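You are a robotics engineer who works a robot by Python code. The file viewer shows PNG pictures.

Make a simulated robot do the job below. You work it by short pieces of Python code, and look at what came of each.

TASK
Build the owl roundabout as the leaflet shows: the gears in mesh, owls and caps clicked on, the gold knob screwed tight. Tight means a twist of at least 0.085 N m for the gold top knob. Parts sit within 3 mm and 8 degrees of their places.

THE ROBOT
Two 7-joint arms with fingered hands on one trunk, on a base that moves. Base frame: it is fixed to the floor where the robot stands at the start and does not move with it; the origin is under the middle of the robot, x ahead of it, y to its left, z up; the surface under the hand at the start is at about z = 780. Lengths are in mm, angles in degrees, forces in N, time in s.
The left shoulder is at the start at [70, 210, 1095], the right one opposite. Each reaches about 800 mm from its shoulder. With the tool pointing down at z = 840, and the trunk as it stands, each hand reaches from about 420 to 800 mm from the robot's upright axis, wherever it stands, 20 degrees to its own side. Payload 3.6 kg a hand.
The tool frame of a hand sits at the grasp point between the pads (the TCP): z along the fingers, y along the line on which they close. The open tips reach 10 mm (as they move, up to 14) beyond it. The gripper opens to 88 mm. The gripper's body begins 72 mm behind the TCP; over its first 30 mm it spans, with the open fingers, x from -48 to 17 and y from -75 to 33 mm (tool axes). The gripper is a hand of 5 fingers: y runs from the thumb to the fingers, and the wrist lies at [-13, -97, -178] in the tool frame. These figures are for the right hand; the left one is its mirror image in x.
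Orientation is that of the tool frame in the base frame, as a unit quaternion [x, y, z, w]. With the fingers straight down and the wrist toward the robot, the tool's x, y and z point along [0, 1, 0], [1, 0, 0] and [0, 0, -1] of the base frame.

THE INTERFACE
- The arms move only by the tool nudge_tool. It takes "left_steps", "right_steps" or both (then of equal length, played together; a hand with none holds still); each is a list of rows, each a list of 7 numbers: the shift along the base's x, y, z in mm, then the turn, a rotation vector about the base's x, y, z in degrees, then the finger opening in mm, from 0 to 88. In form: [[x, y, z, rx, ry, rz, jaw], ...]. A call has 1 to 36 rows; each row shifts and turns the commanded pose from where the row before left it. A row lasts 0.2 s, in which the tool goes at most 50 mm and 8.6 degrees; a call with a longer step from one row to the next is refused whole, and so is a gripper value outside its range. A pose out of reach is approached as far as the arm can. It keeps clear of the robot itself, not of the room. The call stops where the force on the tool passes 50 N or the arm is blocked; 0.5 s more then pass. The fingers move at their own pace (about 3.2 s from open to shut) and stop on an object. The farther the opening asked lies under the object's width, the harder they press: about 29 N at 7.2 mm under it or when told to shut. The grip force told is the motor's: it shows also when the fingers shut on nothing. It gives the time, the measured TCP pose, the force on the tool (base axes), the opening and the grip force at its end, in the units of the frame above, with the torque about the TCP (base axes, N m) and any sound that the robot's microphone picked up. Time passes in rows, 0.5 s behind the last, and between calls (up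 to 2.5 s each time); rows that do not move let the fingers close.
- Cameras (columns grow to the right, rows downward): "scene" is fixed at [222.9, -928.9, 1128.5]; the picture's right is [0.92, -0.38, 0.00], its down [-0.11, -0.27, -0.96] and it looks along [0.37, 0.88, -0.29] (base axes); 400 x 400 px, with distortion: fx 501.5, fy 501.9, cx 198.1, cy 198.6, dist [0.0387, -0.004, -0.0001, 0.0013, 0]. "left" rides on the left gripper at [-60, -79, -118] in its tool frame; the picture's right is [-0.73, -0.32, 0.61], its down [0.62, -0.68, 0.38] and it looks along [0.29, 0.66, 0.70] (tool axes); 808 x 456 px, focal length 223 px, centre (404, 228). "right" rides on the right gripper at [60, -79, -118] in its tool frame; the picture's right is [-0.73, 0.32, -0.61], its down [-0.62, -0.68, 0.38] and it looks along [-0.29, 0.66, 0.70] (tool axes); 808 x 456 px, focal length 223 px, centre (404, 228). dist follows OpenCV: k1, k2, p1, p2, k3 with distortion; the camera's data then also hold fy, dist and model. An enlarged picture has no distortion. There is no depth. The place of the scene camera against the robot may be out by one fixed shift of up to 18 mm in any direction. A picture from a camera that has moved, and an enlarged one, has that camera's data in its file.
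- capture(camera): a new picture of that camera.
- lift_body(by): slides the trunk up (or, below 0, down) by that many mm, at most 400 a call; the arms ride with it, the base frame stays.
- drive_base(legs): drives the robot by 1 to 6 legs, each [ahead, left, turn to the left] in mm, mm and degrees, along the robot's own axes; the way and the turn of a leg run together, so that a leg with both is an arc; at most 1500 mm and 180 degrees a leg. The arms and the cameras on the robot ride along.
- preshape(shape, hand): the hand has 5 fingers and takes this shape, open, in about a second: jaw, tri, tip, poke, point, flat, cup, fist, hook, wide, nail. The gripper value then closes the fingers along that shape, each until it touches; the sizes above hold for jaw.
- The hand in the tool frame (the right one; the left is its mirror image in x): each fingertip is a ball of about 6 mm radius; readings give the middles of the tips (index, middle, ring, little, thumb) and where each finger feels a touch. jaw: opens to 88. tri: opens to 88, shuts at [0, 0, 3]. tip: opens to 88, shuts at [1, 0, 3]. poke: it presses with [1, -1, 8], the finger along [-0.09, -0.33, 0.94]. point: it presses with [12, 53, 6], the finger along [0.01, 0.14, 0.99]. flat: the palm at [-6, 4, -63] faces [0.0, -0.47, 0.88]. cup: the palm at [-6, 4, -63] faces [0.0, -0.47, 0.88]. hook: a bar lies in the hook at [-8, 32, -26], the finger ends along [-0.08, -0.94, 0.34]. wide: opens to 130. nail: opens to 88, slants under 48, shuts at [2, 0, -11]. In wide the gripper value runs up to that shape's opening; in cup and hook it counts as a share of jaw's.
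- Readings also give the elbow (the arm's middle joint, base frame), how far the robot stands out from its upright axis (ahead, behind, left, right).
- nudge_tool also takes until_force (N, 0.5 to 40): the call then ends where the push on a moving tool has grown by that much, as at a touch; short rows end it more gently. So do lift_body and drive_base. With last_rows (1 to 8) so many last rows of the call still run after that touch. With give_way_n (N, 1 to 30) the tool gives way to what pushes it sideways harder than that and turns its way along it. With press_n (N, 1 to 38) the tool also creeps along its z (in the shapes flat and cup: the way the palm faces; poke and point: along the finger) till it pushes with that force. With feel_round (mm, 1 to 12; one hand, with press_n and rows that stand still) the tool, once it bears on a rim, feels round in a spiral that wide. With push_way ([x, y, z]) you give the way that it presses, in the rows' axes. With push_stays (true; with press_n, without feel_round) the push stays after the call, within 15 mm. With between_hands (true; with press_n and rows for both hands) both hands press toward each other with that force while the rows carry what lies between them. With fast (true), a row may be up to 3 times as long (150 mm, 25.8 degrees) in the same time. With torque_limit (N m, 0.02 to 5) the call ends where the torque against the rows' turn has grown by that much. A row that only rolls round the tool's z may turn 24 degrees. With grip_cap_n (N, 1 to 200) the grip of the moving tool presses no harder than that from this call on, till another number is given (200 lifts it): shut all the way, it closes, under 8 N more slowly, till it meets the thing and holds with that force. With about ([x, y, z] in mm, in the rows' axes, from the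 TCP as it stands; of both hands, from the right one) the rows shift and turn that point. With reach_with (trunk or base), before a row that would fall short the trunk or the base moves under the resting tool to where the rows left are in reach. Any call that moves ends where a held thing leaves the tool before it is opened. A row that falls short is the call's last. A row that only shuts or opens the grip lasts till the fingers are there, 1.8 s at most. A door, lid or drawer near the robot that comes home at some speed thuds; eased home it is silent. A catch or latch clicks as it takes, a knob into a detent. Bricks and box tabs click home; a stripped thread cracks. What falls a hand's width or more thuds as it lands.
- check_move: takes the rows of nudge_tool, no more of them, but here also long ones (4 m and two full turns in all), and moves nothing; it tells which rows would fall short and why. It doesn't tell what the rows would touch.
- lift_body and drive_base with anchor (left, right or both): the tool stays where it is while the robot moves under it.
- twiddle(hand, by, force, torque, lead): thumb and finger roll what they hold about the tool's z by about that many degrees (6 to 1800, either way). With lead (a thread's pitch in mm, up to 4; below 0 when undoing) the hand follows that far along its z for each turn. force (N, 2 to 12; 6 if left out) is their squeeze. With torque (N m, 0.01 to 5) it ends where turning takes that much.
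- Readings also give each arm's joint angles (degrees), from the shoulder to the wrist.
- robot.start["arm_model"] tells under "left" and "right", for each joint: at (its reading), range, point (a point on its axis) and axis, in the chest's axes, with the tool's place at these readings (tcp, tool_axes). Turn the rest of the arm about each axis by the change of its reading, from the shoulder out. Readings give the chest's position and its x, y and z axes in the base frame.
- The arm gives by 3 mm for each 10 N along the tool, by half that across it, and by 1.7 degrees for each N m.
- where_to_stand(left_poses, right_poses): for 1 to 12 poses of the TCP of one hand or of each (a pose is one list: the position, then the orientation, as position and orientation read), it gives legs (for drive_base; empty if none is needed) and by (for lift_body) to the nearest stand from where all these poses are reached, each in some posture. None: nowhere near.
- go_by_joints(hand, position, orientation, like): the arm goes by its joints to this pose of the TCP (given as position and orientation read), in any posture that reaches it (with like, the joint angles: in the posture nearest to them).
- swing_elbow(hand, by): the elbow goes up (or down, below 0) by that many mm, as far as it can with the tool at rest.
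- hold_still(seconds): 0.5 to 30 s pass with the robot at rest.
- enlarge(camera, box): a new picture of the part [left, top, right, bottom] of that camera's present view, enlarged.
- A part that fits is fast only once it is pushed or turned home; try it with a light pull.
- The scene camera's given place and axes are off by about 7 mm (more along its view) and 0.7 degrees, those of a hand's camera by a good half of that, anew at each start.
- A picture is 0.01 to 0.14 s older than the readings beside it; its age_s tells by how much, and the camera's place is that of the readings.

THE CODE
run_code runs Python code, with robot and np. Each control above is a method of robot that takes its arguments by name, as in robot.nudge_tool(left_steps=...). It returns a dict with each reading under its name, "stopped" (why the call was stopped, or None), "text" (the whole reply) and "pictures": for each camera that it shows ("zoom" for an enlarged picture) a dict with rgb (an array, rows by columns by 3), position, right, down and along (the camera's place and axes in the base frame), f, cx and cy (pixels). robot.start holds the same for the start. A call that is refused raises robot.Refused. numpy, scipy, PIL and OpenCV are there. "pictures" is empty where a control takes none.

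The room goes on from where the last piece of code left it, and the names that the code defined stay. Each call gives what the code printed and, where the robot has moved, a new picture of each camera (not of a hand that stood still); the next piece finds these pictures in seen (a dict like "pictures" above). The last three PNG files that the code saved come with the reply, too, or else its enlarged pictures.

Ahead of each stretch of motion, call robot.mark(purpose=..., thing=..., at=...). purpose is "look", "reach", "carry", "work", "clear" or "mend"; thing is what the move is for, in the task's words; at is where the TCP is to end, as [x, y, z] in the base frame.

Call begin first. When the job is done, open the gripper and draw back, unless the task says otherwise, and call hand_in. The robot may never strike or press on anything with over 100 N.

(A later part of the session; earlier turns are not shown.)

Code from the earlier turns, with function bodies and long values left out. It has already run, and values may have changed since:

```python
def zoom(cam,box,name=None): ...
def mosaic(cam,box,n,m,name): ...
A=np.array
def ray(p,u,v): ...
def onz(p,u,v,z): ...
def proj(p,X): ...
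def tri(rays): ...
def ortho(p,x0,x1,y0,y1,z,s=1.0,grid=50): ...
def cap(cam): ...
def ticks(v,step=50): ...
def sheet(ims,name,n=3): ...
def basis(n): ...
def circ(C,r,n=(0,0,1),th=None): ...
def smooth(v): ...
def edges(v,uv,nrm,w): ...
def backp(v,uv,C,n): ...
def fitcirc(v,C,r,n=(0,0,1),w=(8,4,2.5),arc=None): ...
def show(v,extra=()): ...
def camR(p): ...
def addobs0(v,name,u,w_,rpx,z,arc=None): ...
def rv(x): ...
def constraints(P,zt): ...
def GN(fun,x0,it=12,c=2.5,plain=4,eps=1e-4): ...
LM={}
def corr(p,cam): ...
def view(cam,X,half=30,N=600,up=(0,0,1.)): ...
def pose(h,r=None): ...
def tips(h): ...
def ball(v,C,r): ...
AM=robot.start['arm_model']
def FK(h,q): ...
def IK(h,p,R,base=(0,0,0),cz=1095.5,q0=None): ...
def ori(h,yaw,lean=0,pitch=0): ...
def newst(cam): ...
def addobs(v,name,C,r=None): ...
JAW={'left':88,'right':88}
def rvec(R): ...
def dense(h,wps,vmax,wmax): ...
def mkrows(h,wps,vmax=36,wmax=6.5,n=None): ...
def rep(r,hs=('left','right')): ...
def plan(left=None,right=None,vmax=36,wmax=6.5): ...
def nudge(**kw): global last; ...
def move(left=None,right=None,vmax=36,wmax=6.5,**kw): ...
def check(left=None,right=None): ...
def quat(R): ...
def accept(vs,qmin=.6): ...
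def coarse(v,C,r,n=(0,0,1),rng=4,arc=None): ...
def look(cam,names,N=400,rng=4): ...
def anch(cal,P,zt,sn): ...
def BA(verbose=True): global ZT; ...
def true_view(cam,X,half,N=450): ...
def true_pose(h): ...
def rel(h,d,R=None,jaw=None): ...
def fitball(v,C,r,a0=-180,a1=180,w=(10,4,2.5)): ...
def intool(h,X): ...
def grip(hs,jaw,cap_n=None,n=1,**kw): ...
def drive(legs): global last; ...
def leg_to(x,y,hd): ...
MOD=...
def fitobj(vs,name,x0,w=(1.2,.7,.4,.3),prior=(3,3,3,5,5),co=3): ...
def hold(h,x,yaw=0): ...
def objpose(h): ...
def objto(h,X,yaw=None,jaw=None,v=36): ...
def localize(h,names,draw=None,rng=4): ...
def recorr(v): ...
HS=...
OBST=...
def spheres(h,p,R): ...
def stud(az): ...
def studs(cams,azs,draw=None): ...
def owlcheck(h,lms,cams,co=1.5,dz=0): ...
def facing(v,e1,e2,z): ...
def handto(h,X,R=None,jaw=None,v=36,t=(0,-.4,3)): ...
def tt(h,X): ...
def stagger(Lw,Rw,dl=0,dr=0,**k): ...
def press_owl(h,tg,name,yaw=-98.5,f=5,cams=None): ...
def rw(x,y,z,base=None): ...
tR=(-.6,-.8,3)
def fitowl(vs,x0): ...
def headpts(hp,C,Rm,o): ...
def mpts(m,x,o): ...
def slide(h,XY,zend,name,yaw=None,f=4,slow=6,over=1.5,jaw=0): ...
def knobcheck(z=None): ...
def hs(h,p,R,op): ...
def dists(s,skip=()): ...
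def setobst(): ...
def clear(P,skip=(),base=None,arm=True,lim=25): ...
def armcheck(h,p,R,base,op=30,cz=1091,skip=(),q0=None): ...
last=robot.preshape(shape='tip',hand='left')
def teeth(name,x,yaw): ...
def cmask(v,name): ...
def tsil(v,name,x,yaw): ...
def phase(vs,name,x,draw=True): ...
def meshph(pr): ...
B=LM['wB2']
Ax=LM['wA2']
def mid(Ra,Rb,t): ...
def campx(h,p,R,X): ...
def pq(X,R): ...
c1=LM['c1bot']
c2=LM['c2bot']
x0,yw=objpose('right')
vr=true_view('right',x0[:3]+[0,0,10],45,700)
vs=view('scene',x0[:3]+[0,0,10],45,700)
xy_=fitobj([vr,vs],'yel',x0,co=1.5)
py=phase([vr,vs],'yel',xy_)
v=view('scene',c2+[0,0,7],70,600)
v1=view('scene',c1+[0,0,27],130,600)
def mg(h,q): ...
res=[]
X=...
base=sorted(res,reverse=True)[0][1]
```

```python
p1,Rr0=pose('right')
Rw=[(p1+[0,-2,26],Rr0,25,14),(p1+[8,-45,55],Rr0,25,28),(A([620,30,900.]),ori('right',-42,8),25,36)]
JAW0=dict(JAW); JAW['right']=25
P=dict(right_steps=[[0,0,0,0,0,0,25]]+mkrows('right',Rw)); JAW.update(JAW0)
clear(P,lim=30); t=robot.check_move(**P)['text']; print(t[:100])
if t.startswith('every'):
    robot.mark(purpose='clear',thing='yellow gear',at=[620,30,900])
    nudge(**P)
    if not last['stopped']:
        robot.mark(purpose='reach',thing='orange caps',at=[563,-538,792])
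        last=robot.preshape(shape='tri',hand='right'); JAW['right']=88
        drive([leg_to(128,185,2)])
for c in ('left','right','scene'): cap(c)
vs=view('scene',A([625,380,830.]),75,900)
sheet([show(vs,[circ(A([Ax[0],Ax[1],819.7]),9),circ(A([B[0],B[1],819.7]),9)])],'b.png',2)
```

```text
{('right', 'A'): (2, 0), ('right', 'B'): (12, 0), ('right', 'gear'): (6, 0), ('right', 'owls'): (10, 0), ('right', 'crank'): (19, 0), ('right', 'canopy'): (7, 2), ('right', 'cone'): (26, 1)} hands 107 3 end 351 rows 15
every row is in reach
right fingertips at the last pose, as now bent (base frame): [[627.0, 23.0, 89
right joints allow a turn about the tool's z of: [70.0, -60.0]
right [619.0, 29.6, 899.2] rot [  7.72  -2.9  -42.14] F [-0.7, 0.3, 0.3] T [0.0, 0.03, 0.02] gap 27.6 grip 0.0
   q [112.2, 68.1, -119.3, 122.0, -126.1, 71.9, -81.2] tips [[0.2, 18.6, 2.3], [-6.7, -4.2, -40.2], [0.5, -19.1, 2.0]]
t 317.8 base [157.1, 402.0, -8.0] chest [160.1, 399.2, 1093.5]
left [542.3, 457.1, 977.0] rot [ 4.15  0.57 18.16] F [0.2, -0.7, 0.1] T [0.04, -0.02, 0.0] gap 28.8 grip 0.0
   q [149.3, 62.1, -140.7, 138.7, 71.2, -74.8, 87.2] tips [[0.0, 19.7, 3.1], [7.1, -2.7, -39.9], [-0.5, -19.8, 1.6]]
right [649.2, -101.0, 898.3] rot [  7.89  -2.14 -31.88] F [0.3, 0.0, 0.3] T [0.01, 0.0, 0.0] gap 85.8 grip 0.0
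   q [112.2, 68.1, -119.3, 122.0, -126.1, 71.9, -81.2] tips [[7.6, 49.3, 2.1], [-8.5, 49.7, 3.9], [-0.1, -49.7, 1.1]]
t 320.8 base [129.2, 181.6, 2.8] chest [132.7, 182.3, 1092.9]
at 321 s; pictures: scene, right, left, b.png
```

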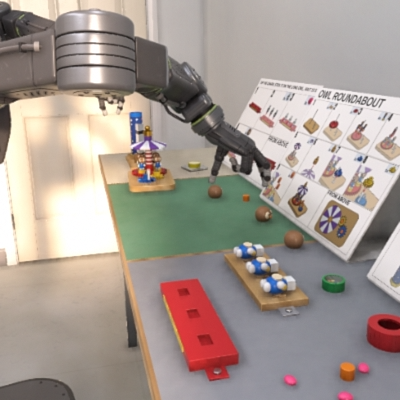

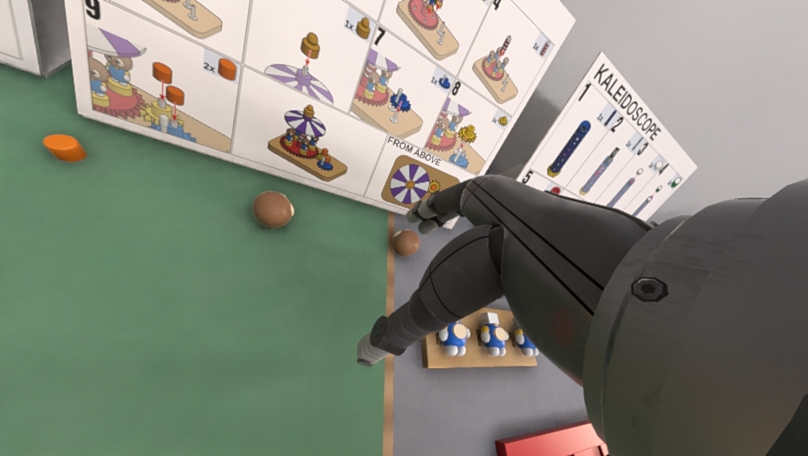

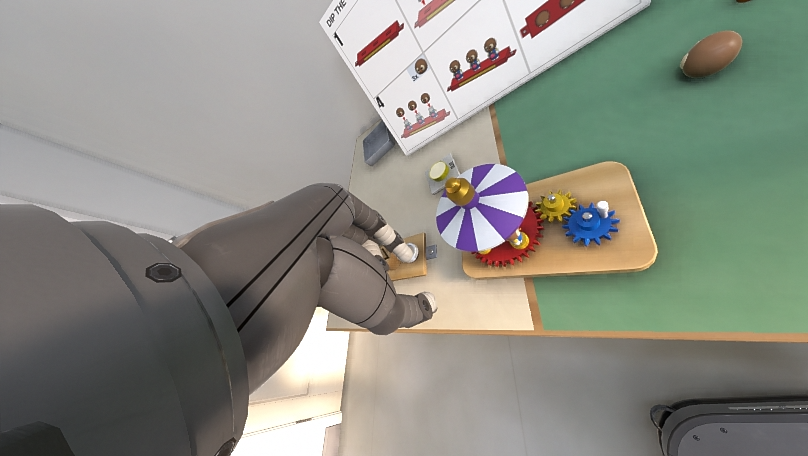

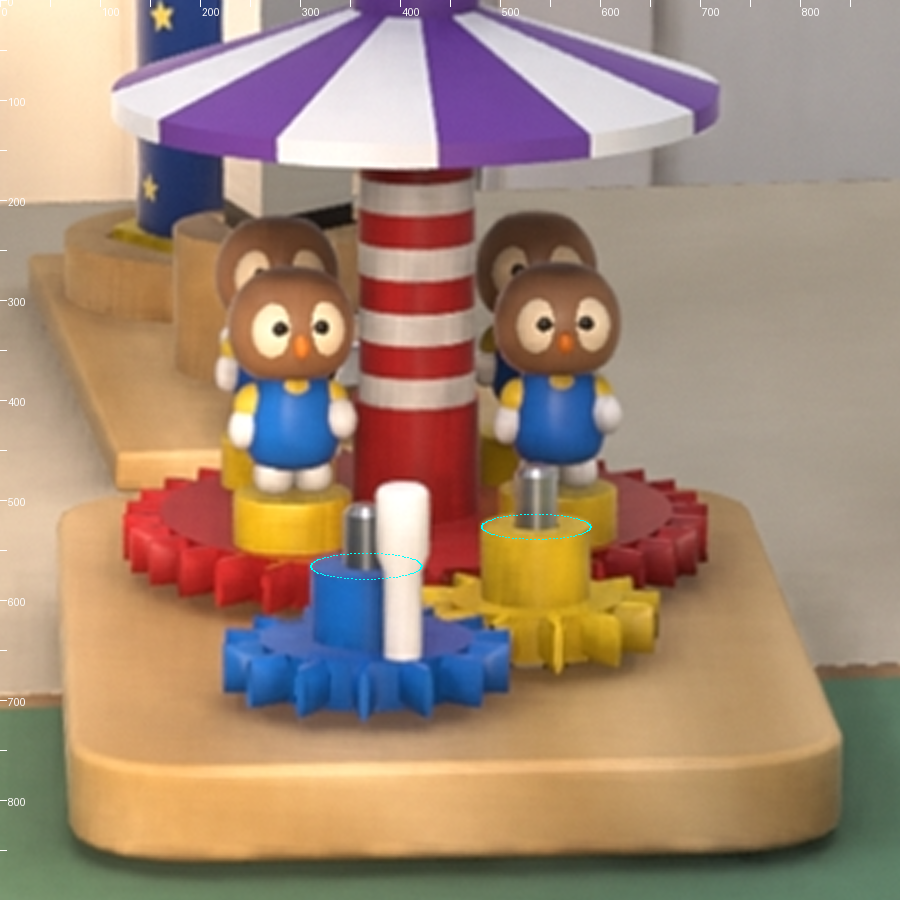

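```python
localize('left',['tA2','tB2','glue'],rng=2.5); localize('right',['c1bot'])
v=true_view('left',A([622,368,808.]),55,800); v2=view('right',A([850,60,830.]),90,800)
sheet([show(v,[circ(LM['tA2'],2.29),circ(LM['tB2'],2.29)]),show(v2)],'b.png',2)
Rc1=ori('left',-22,-11); Rc2=ori('right',-83,8)
p0,Rl0=pose('left'); p1,Rr0=pose('right')
wl=handto('left',c1+[0,0,13],Rc1,28,14,t=(-.3,-1.5,3)); wr=handto('right',c2+[0,0,15],Rc2,27,14,t=tR)
Lw=[(A([600,330,965.]),mid(Rl0,Rc1,.4),28,36),(wl[0]+[-15,10,55],wl[1],28,32),wl]
Rw=[(A([600,-400,890.]),mid(Rr0,Rc2,.7),27,36),(wr[0]+[0,10,45],wr[1],27,30),wr]
P=plan(left=Lw,right=Rw); clear(P,lim=35); print(robot.check_move(**P)['text'][:500],wl[0],wr[0])
```

```text
tA2 d [-0.68  0.24  0.  ] r 2.31 q 0.81
tB2 d [-0.72  0.08  0.  ] r 2.3 q 0.86
glue d [-1.62 -0.91  0.  ] r 18.92 q 0.87
left station [-0.04 -0.18  0.78] [ 0.01 -0.07  0.05] chi 5.8 3
c1bot d [1.13 1.9  0.  ] r 8.04 q 1.0
right station [-0.41 -1.07 -0.47] [-0.06  0.03 -0.01] chi 3.9 1
{('left', 'h1'): (28, 15), ('right', 'ch1'): (7, 18), ('right', 'ch2'): (12, 18)} hands 348 2 end 469 rows 19
every row is in reach
left fingertips at the last pose, as now bent (base frame): [[806.0, 118.0, 793.0], [785.0, 126.0, 836.0], [787.0, 138.0, 845.0], [789.0, 147.0, 852.0], [769.0, 133.0, 794.0]]
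right fingertips at the last pose, as now bent (base frame): [[577.0, -585.0, 799.0], [561.0, -587.0, 796.0], [535.0, -534.0, 842.0], [525.0, -534.0, 847.0], [557.0, -487.0, 799.0]] [787.13 122.03 795.11] [ 563.37 -537.46  798.31]
at 321 s; pictures: scene, b.png
```

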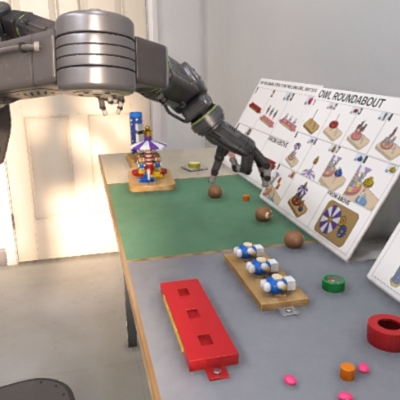

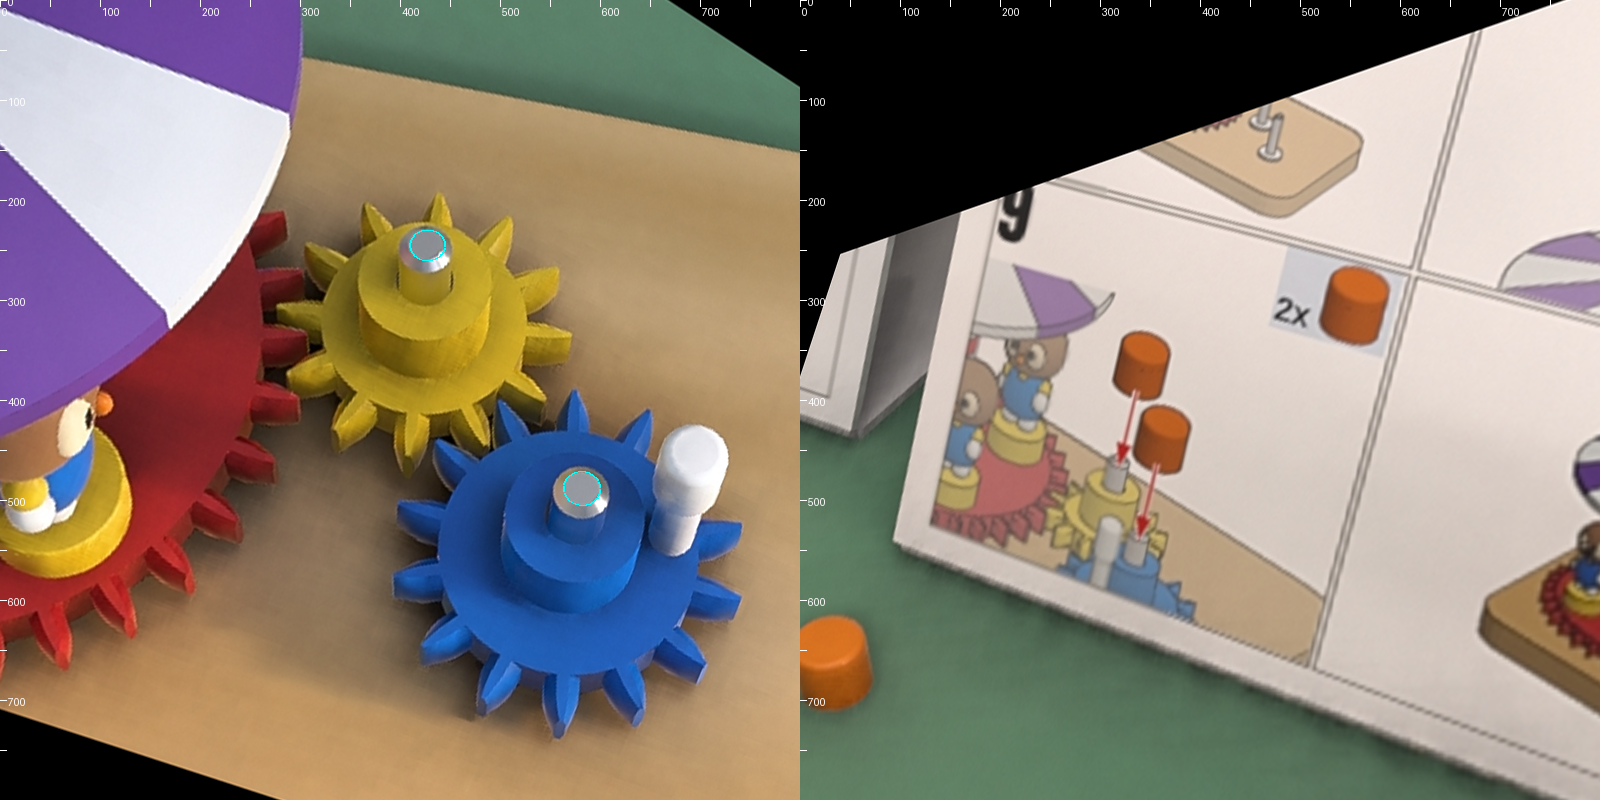

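```python
robot.mark(purpose='reach',thing='orange caps',at=wr[0].round(1).tolist())
nudge(**P)
for c in ('left','right','scene'): cap(c)
localize('left',['c1bot','glue'],'a.png'); localize('right',['c2bot'],'c.png')
vs=[true_view('left',c1+[0,0,8],35,500),view('scene',c1+[0,0,8],35,500),true_view('right',c2+[0,0,8],35,500),view('scene',c2+[0,0,8],35,500)]
x1=fitobj(vs[:2],'cap',[*c1,0,0],prior=(2,2,.5,.5,.5),co=0); x2=fitobj(vs[2:],'cap',[*c2,0,0],prior=(2,2,.5,.5,.5),co=0)
print(tt('left',c1+[0,0,9]),tt('right',c2+[0,0,9.5]))
sheet([show(v,[circ(c+[0,0,13.5],8)]) for v,c in zip(vs,(c1,c1,c2,c2))],'b.png',2)
```

```text
left joints allow a turn about the tool's z of: [40.0, -40.0]
right joints allow a turn about the tool's z of: [50.0, -40.0]
left [786.6, 124.5, 795.1] rot [ 10.53  -1.88 -21.95] F [0.3, 0.1, 0.0] T [0.01, 0.0, -0.01] gap 28.8 grip 0.1
   q [80.8, -5.0, -100.0, 49.1, 55.8, -52.6, 42.0] tips [[0.0, 19.7, 3.1], [7.2, -2.9, -39.5], [-0.5, -19.8, 1.6]]
right [563.1, -536.7, 801.5] rot [  6.74  -5.67 -82.96] F [0.1, 0.6, -0.4] T [-0.03, -0.03, -0.04] gap 27.1 grip 0.1
   q [99.0, 87.0, -123.4, 67.9, -119.6, 50.4, -91.7] tips [[6.5, 18.5, 2.7], [-7.6, 19.9, 3.0], [0.2, -19.7, 1.9]]
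t 325.8 base [129.2, 181.6, 2.8] chest [133.6, 181.1, 1093.0]
c1bot d [-1.71 -0.19  0.  ] r 7.99 q 1.0
glue out
left station [ 0.95 -0.11  0.81] [ 0.   -0.02 -0.01] chi 2.4 1
c2bot d [0.18 1.89 0.  ] r 7.95 q 0.72
right station [ 0.04 -1.23  0.94] [-0.02  0.    0.01] chi 3.6 1
cap [785.21 122.47 780.71  -0.01  -0.  ] q [1.0, 0.26] sd [0.13 0.08 0.15 0.43 0.48]
cap [ 562.66 -538.01  779.81   -0.02    0.02] q [0.81, 0.74] sd [0.07 0.09 0.09 0.48 0.43]
[-3.43 -0.97  6.46] [-2.37 -0.1  12.92]
at 326 s; pictures: scene, right, left, a.png, c.png, b.png
```

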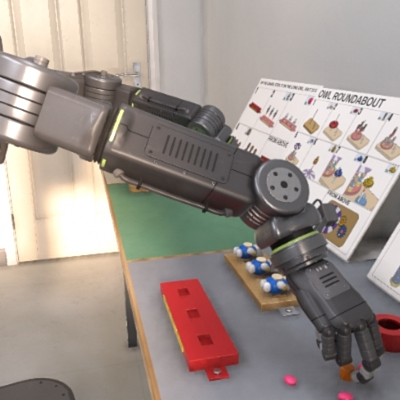

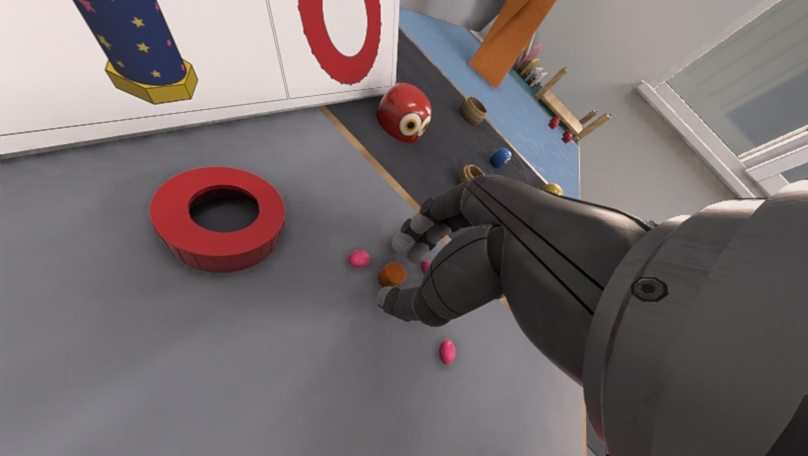

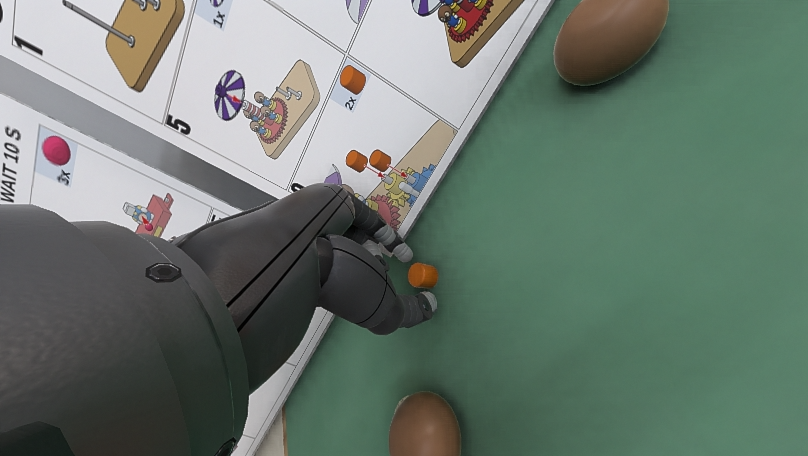

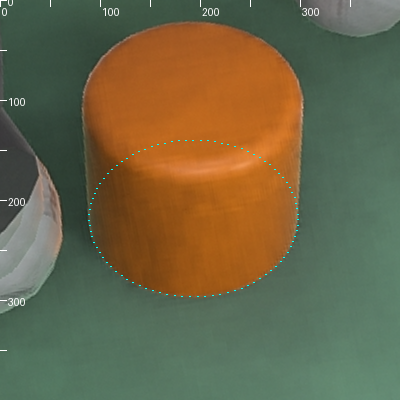

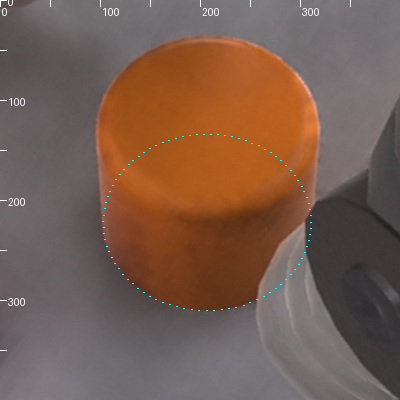

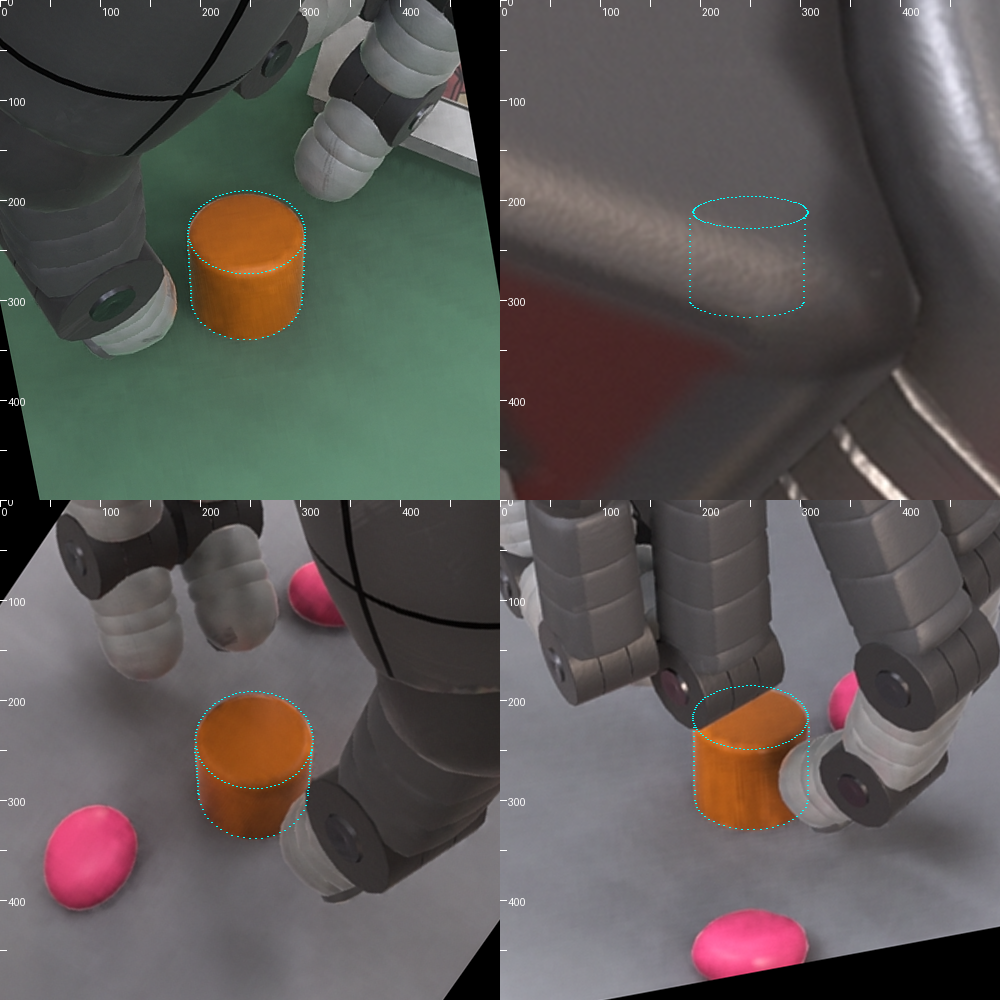

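```python
wl=handto('left',c1+[0,0,8.7],None,28,6,t=(-.5,-1.3,2.5)); wr=handto('right',c2+[0,0,9.7],None,27,6,t=tR)
robot.mark(purpose='reach',thing='orange caps',at=wr[0].round(1).tolist())
move(left=[wl],right=[wr],until_force=4)
for c in ('left','right','scene'): cap(c)
localize('left',['c1bot']); localize('right',['c2bot'])
vs=[true_view('left',c1+[0,0,8],35,500),true_view('right',c2+[0,0,8],35,500),view('scene',c2+[0,0,8],35,500)]
x1=fitobj(vs[:1],'cap',[*c1,0,0],prior=(2,2,.5,.5,.5),co=2); x2=fitobj(vs[1:2],'cap',[*c2,0,0],prior=(2,2,.5,.5,.5),co=2)
print(tt('left',x1[:3]+[0,0,8.7]),tt('right',x2[:3]+[0,0,9.7]))
sheet([show(v,[circ(c+[0,0,13.5],8)]) for v,c in zip(vs,(x1[:3],x2[:3],c2))],'b.png',3)
```

```text
right_touch: [-, [-11.2, 18.3, 10.0], -, -, -]
left joints allow a turn about the tool's z of: [40.0, -40.0]
right joints allow a turn about the tool's z of: [50.0, -30.0]
left [786.2, 123.5, 790.7] rot [ 10.53  -1.88 -21.95] F [-0.4, 0.6, 0.4] T [0.02, -0.01, 0.02] gap 28.8 grip 0.1
   q [78.9, -5.3, -97.2, 48.2, 53.2, -53.2, 40.8] tips [[0.0, 19.7, 3.1], [7.2, -2.9, -39.5], [-0.5, -19.8, 1.6]]
right [561.5, -537.2, 790.8] rot [  6.74  -5.67 -82.96] F [0.5, -0.3, 1.4] T [-0.05, 0.01, 0.01] gap 27.1 grip 0.0
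   q [97.2, 85.9, -124.3, 66.6, -118.8, 48.2, -90.7] tips [[6.5, 18.5, 2.7], [-7.6, 19.9, 3.0], [0.2, -19.7, 1.9]]
t 327.1 base [129.2, 181.6, 2.8] chest [134.3, 181.0, 1092.9]
c1bot d [ 0.05 -0.75  0.  ] r 8.06 q 0.99
left station [-0.06  0.69  0.01] [0.01 0.   0.01] chi 1.1 1
c2bot d [-0.33  0.98  0.  ] r 8.12 q 0.97
right station [ 0.36 -0.75  0.25] [-0.02 -0.01  0.01] chi 3.2 1
cap [784.79 122.25 781.26   0.04  -0.  ] q [1.0] sd [0.61 0.28 0.81 0.44 0.48]
cap [ 562.76 -537.91  779.74   -0.01    0.01] q [0.91] sd [0.13 0.3  0.52 0.49 0.44]
[-2.44 -0.5   0.32] [0.65 0.03 1.74]
at 327 s; pictures: scene, right, left, b.png
```

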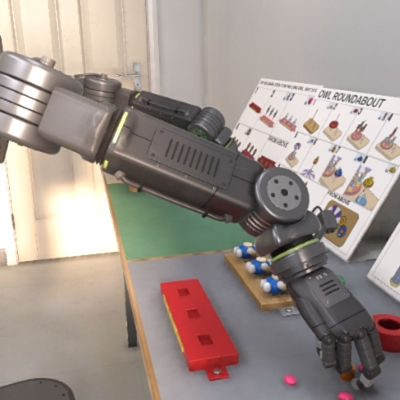

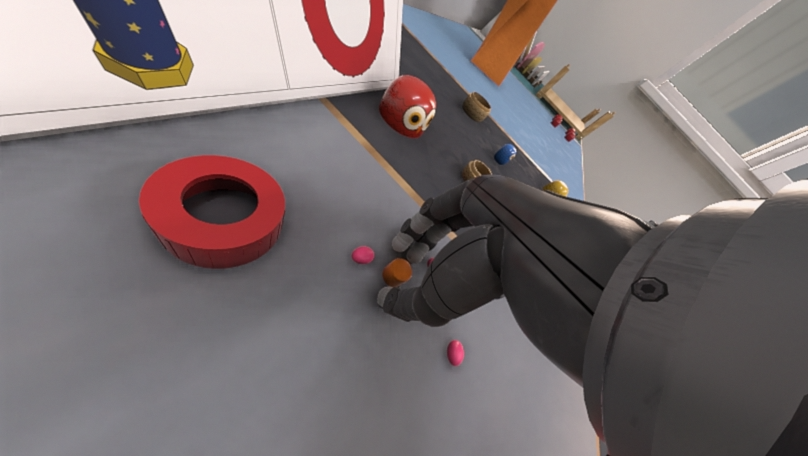

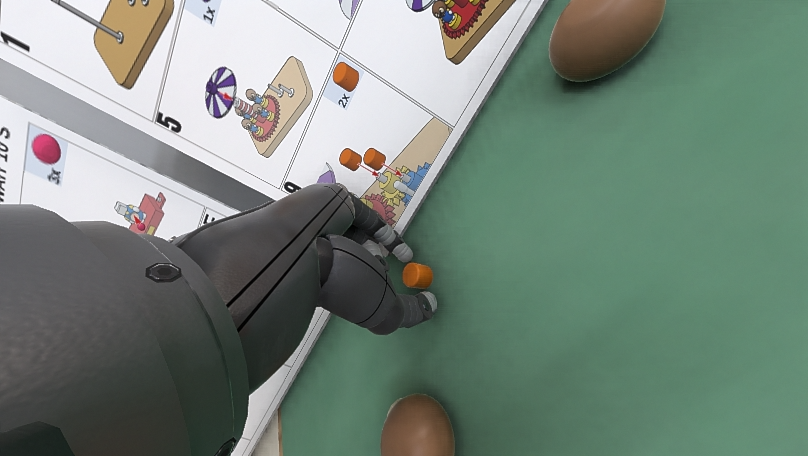

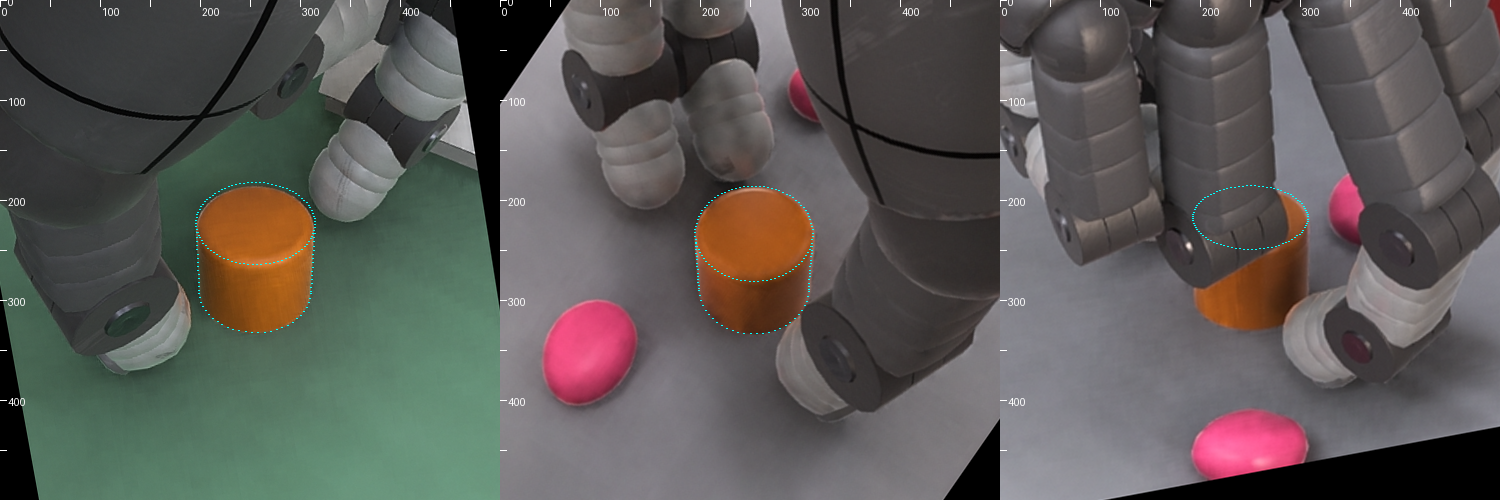

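```python
el=(tt('left',c1+[0,0,8.7])*2+tt('left',x1[:3]+[0,0,8.7]))/3; print(el)
dl=true_pose('left')[1]@(el-A([-.5,-1.3,2.3])); dr=true_pose('right')[1]@A([1.0,.6,0]); dr[2]=1.6; print(dl,dr)
robot.mark(purpose='reach',thing='orange caps',at=(pose('right')[0]+dr).round(1).tolist())
nudge(left_steps=[[*map(float,dl),0,0,0,28],[0,0,0,0,0,0,0]],right_steps=[[*map(float,dr),0,0,0,27],[0,0,0,0,0,0,0]],grip_cap_n=14)
for c in ('left','right','scene'): cap(c)
vs=[true_view('left',c1+[0,0,8],25,550),true_view('right',c2+[0,0,8],35,550),view('scene',c2+[0,0,8],35,550)]
x1=fitobj(vs[:1],'cap',[*c1,0,0],prior=(2,2,.7,3,3),co=2); x2=fitobj(vs[1:2],'cap',[*c2,0,0],prior=(2,2,.7,3,3),co=2)
print(tt('left',x1[:3]+[0,0,8.7]),tt('right',x2[:3]+[0,0,9.7]))
sheet([show(v) for v in vs],'b.png',3)
```

```text
[-2.04  0.04  1.27]
[ 0.6  -2.08  0.73] [ 1.06 -0.48  1.6 ]
left_touch: [[-0.5, 6.5, 2.2], -, -, -, [-0.1, -8.8, 1.6]]
right_touch: [[4.2, 5.0, 2.2], [-6.2, 7.0, 3.5], -, -, [-0.9, -6.6, 2.4]]
left joints allow a turn about the tool's z of: [30.0, -40.0]
right joints allow a turn about the tool's z of: [50.0, -30.0]
left [788.0, 120.5, 791.7] rot [ 10.53  -1.88 -21.95] F [0.8, -1.0, -1.3] T [0.02, -0.01, 0.01] gap 11.8 grip 14.5
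   q [78.9, -6.0, -97.0, 47.1, 53.4, -53.2, 40.3] tips [[-1.7, 9.5, 3.4], [6.8, -3.1, -47.0], [-0.1, -11.7, 2.1]]
right [563.9, -536.8, 791.4] rot [  6.74  -5.67 -82.96] F [1.1, 0.3, 0.8] T [-0.02, 0.02, 0.01] gap 7.9 grip 9.6
   q [97.1, 85.5, -124.3, 66.1, -118.4, 48.1, -90.8] tips [[6.4, 6.6, 2.4], [-7.2, 11.3, 2.9], [1.5, -11.0, 2.1]]
t 329.2 base [129.2, 181.6, 2.8] chest [134.4, 180.9, 1092.9]
cap [787.94 121.95 779.94   0.56  -0.2 ] q [0.66] sd [0.6  0.26 0.66 1.29 2.62]
cap [ 562.43 -539.33  779.86    0.14   -2.36] q [0.33] sd [0.2  0.54 0.7  2.94 1.7 ]
[ 0.09 -0.26  3.15] [-2.32  1.51  1.79]
at 329 s; pictures: scene, right, left, b.png
```

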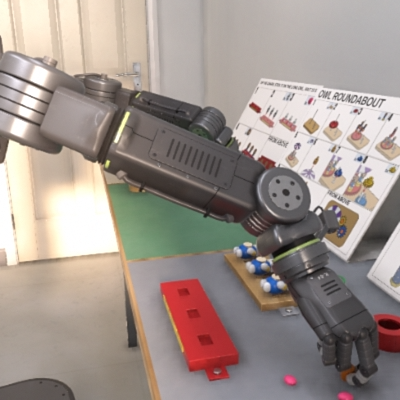

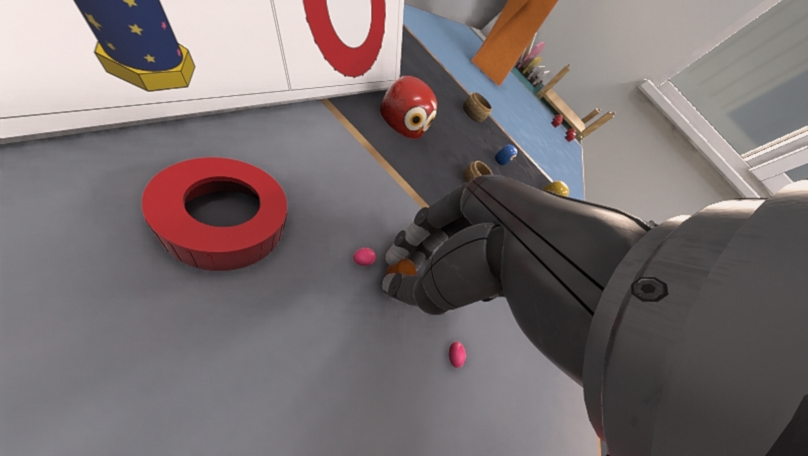

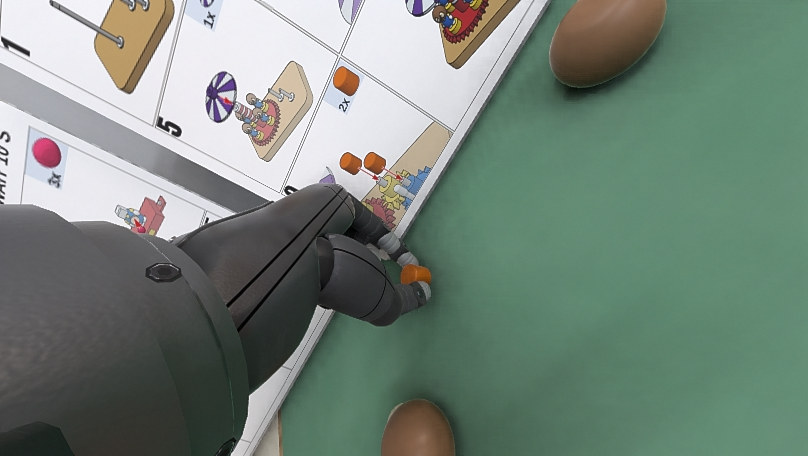

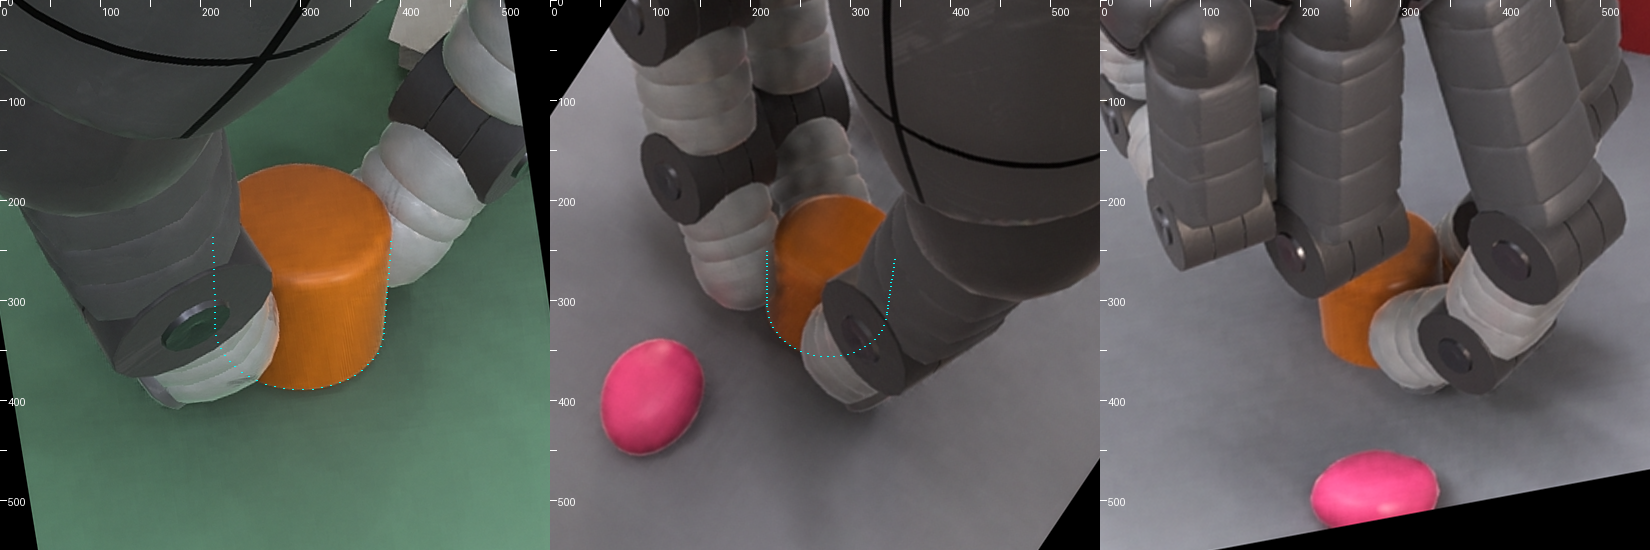

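```python
_m1=mpts
def mpts(m,x,o):
    P,T=_m1(m,x,o)
    if 'sil' in m:
        H,r,rho=m['sil']; Q=rv([x[3],x[4],0]); d=Q.T@(A(o)-A(x[:3]))-[0,0,H]; d/=np.linalg.norm(d)
        a=np.arctan2(d[1],d[0])+np.pi+np.radians(np.linspace(-85,85,40)); er=np.c_[np.cos(a),np.sin(a),0*a]
        ph=np.arctan2(-(er@d),d[2]); p=er*(r-rho+rho*np.cos(ph))[:,None]; p[:,2]=H-rho+rho*np.sin(ph)
        P=np.vstack([P,A(x[:3])+p@Q.T]); T=np.vstack([T,np.c_[-np.sin(a),np.cos(a),0*a]@Q.T])
    return P,T
MOD['cap']['sil']=(13.6,8,1.2)
for v in vs: v['ov']=[]
x1=fitobj(vs[:1],'cap',x1,prior=(2,2,.5,2,2),co=0); x2=fitobj(vs[1:],'cap',[562.6,-540,ZT,0,0],prior=(2,2,.5,2,2),co=1.5)
sheet([show(v) for v in vs],'a.png',3)
hold('left',[*x1[:3],0,0],0); hold('right',[*x2[:3],0,0],0)
p0,Rl0=pose('left'); p1,Rr0=pose('right')
OBST['blu']=(B[0],B[1],808,23.5); OBST['yel']=(Ax[0],Ax[1],808,20.5)
wl=objto('left',[B[0],B[1],839.5],4,0,12); wr=objto('right',[655,130,850],80,0,30)
Lw=[(p0+[-4,1,40],Rl0,0,20),(A([700,220,880.]),mid(Rl0,wl[1],.5),0,36),(wl[0]+[4,-14,18],wl[1],0,28),wl]
Rw=[(p1+[0,2,35],Rr0,0,20),(A([590,-420,885.]),mid(Rr0,wr[1],.2),0,36),(A([640,-100,890.]),mid(Rr0,wr[1],.7),0,40),wr]
P=plan(left=Lw,right=Rw); clear(P,lim=30); t=robot.check_move(**P)['text']; print(t[:100])
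if t.startswith('every'):
    robot.mark(purpose='carry',thing='orange caps',at=wl[0].round(1).tolist())
    nudge(**P)
    for c in ('left','right','scene'): cap(c)
    localize('left',['tA2','tB2'],'c.png',rng=2.2)
    x0,yw=objpose('left'); print(x0,yw)
    vl=true_view('left',x0[:3]+[0,0,0],30,700); vs=view('scene',x0[:3]+[0,0,0],30,700)
    xc=fitobj([vl,vs],'cap',x0)
    sheet([show(vl,[circ(LM['tB2'],2.29),circ(B+[0,0,20],9)]),show(vs,[circ(A([B[0],B[1],828.5]),3.5)])],'b.png',2)
```

```text
cap [786.26 121.31 781.95   0.61  -0.23] q [0.68] sd [0.52 0.22 0.5  0.99 1.65]
cap [ 562.88 -539.68  780.42   -1.67   -6.56] q [0.34, 0.51] sd [0.16 0.25 0.08 2.06 1.43]
in tool [-2.34 -1.55  9.5 ]
in tool [-3.2   1.94 10.9 ]
{('left', 'h1'): (26, 5), ('left', 'crank'): (4, 23), ('left', 'B'): (10, 23), ('left', 'canopy'): (11, 23), ('left', 'A'): (21, 23), ('left', 'cone'): (28, 23), ('left', 'blu'): (30, 23), ('right', 'ch1'): (1, 0), ('right', 'ch2'): (15, 0)} hands 81 23 end 81 rows 24
every row is in reach
left fingertips at the last pose, as now bent (base frame): [[611.0, 341.0, 84
left_touch: [[-0.8, 6.8, 2.1], -, -, -, [-1.4, -7.8, 0.7]]
right_touch: [[3.5, 4.7, 2.0], [-7.5, 8.3, 1.9], -, -, [-2.7, -4.7, 1.0]]
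left joints allow a turn about the tool's z of: [150.0, -80.0]
right joints allow a turn about the tool's z of: [100.0, -50.0]
left [600.9, 345.7, 849.9] rot [ 10.43  -1.79 -18.26] F [-0.9, 0.1, -0.1] T [-0.01, 0.0, -0.01] gap 12.3 grip 14.7
   q [91.4, 50.4, -105.8, 127.2, 42.6, -68.6, 65.2] tips [[-1.7, 9.5, 3.4], [7.4, -2.2, -48.6], [-0.9, -12.2, 1.6]]
right [654.6, 132.3, 860.9] rot [ 8.11 -0.16 -3.24] F [-0.5, -0.7, -0.6] T [-0.01, -0.01, -0.01] gap 8.4 grip 13.7
   q [96.2, 36.3, -108.5, 115.3, -131.3, 67.5, -79.9] tips [[6.4, 6.6, 2.4], [-10.1, 11.5, 2.8], [0.7, -8.9, 2.2]]
t 335.6 base [129.2, 181.6, 2.8] chest [133.7, 184.2, 1096.0]
tA2 d [ 0.77 -0.13  0.  ] r 2.31 q 0.88
tB2 d [ 0.6  -0.35  0.  ] r 2.31 q 0.59
skip tB2
left station [-0.38  0.29 -0.3 ] [0.   0.01 0.01] chi 0.5 1
[598.85 345.95 839.81  -0.18  -0.23] 3.681884026269788
cap [600.29 344.29 839.79   0.86  -0.96] q [0.7, 0.6] sd [0.11 0.1  0.06 0.61 0.73]
at 336 s; pictures: scene, right, left, a.png, c.png, b.png
```

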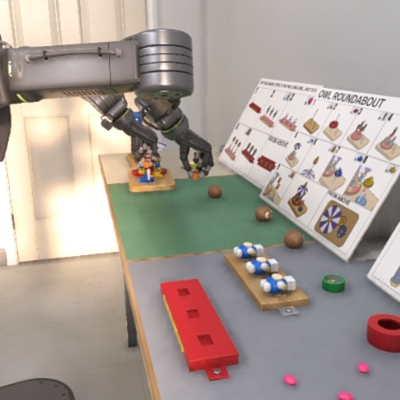

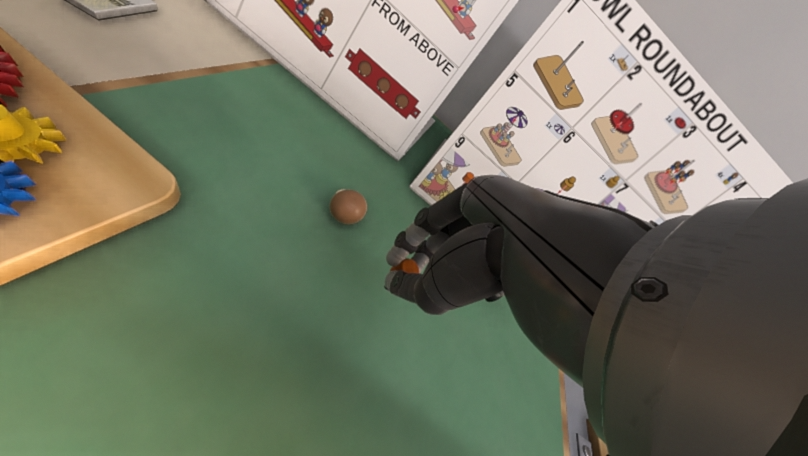

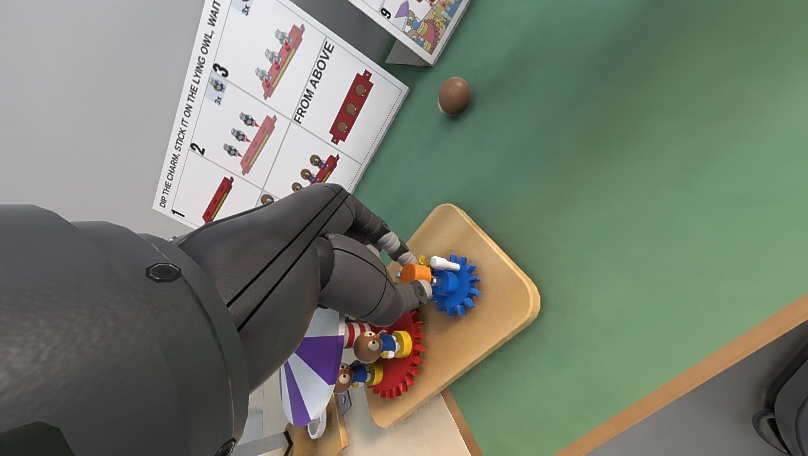

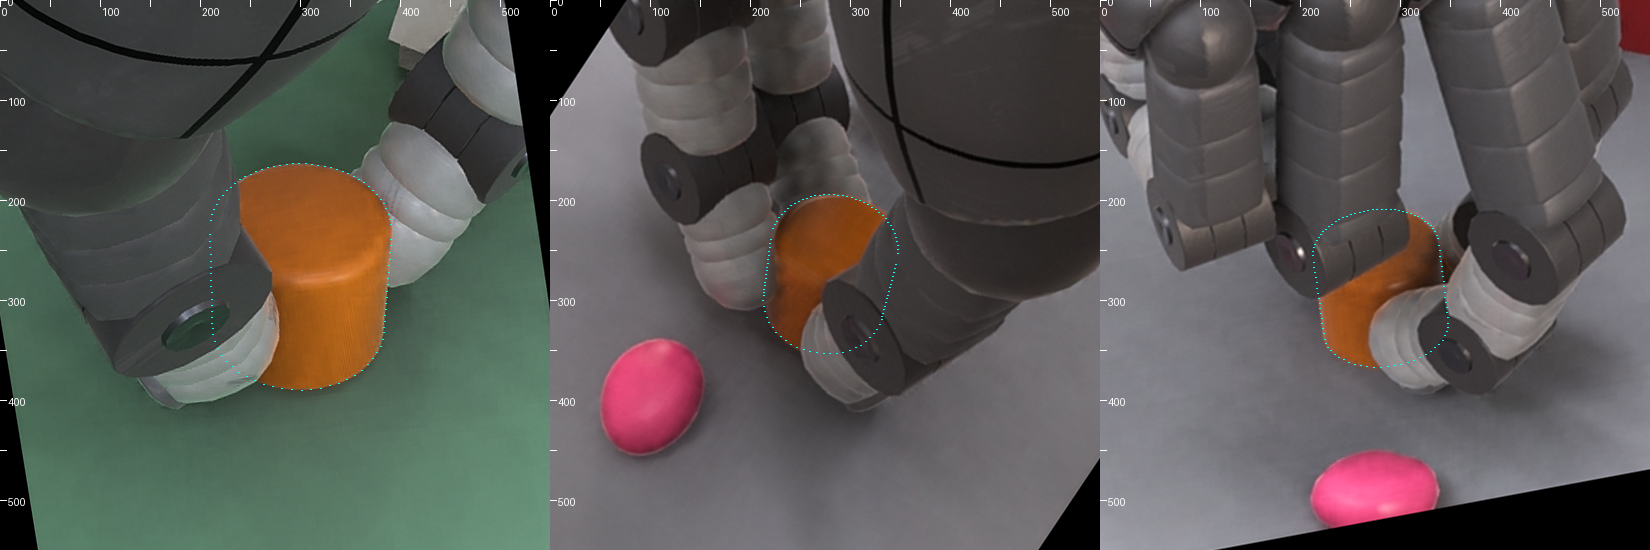

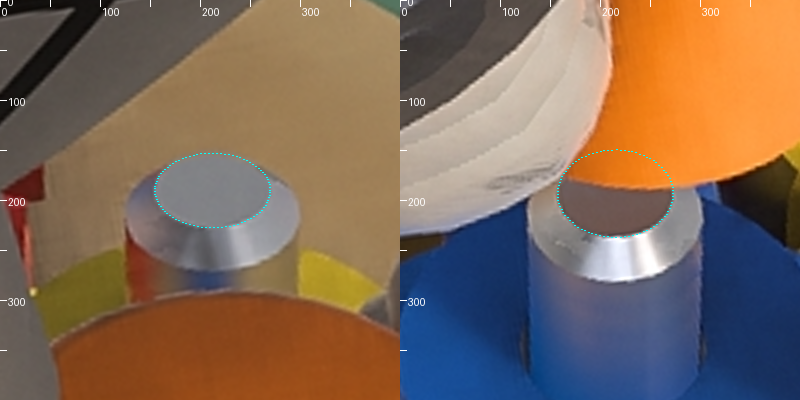

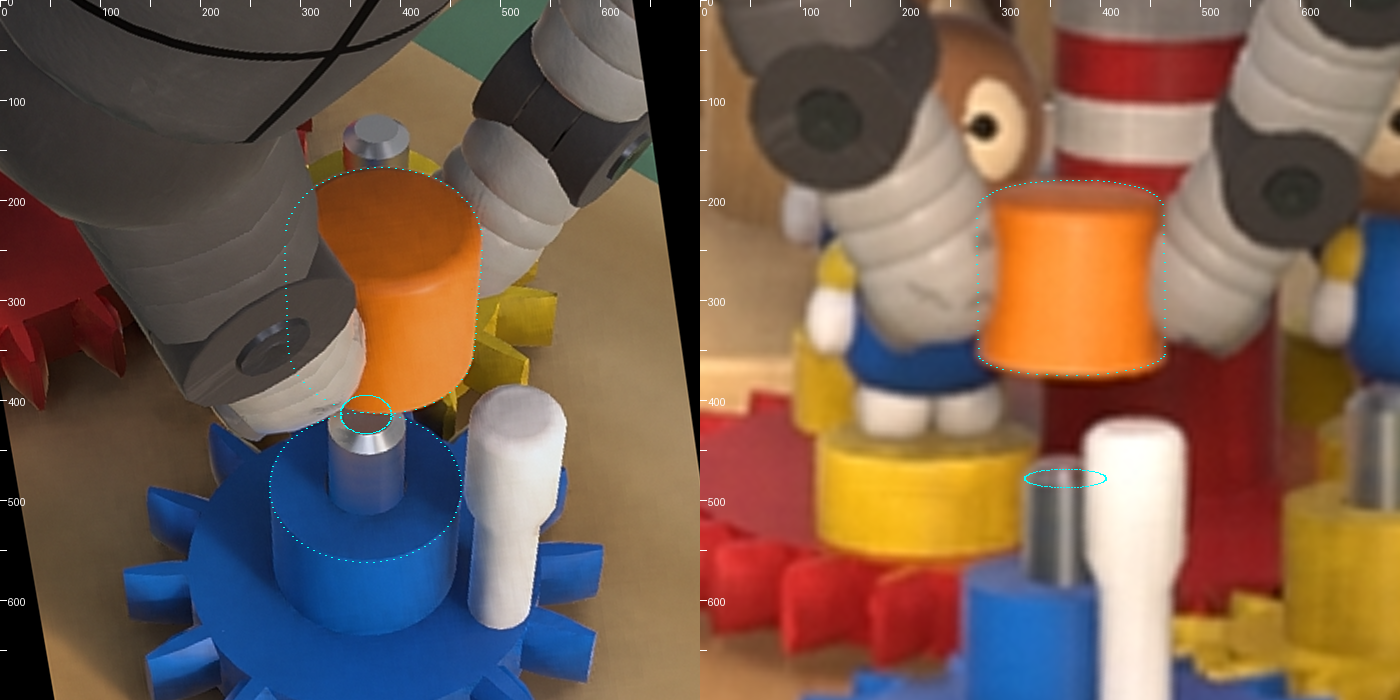

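```python
MOD['cap']['sil']=(14,8,1.4); vl['ov']=[]; vs['ov']=[]
xc=fitobj([vl,vs],'cap',xc,co=0)
hold('left',[*xc[:3],xc[3]*.6,xc[4]*.5],4)
slide('left',B,820.0,'orange cap',yaw=4,f=6,over=1.0,slow=6)
def capcheck(h,lm,X):
    global x0,xc,vl,vs
    for c in (h,'scene'): cap(c)
    localize(h,lm,rng=2.2)
    x0,yw=objpose(h); print(x0,yw)
    vl=true_view(h,x0[:3]+[0,0,3],28,700); vs=view('scene',x0[:3]+[0,0,3],28,700)
    xc=fitobj([vl,vs],'cap',x0,co=2.5)
    sheet([show(vl,[circ(X+[0,0,20],9)]),show(vs,[circ(X+[0,0,20],9)])],'b.png',2)
capcheck('left',['tA2'],B)
```

```text
cap [600.28 344.3  839.48  -0.05   0.92] q [0.66, 0.72] sd [0.11 0.09 0.06 0.54 0.7 ]
in tool [-3.51  0.31  9.62]
[-0.26  1.3  -0.7 ] [ 0.03 -0.46 -0.  ]
left_touch: [[-0.4, 6.8, 2.9], -, -, -, [0.0, -8.2, 0.2]]
right_touch: [[0.8, 1.3, -1.8], [-11.2, 6.6, 2.8], -, -, [-4.8, -6.4, 1.9]]
left joints allow a turn about the tool's z of: [150.0, -90.0]
left [601.5, 346.8, 832.0] rot [ 11.01  -2.36 -18.18] F [-0.3, -1.6, 4.8] T [0.03, 0.01, -0.02] gap 12.2 grip 13.7
   q [88.6, 50.0, -106.7, 126.6, 38.2, -67.9, 66.7] tips [[-1.7, 9.5, 3.4], [7.4, -2.2, -48.6], [0.2, -12.3, 1.9]]
t 337.6 base [129.2, 181.6, 2.8] chest [133.9, 183.8, 1096.0]
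tA2 d [ 1.9  -0.25  0.  ] r 2.29 q 0.11
skip tA2
left station [0. 0. 0.] [0. 0. 0.] chi 0.0 0
[601.4  345.18 821.89   0.44  -0.21] 4.015561123539359
cap [600.17 345.23 822.05   1.57   0.1 ] q [0.3, 0.49] sd [0.19 0.13 0.08 0.74 0.97]
at 338 s; pictures: scene, left, b.png
```

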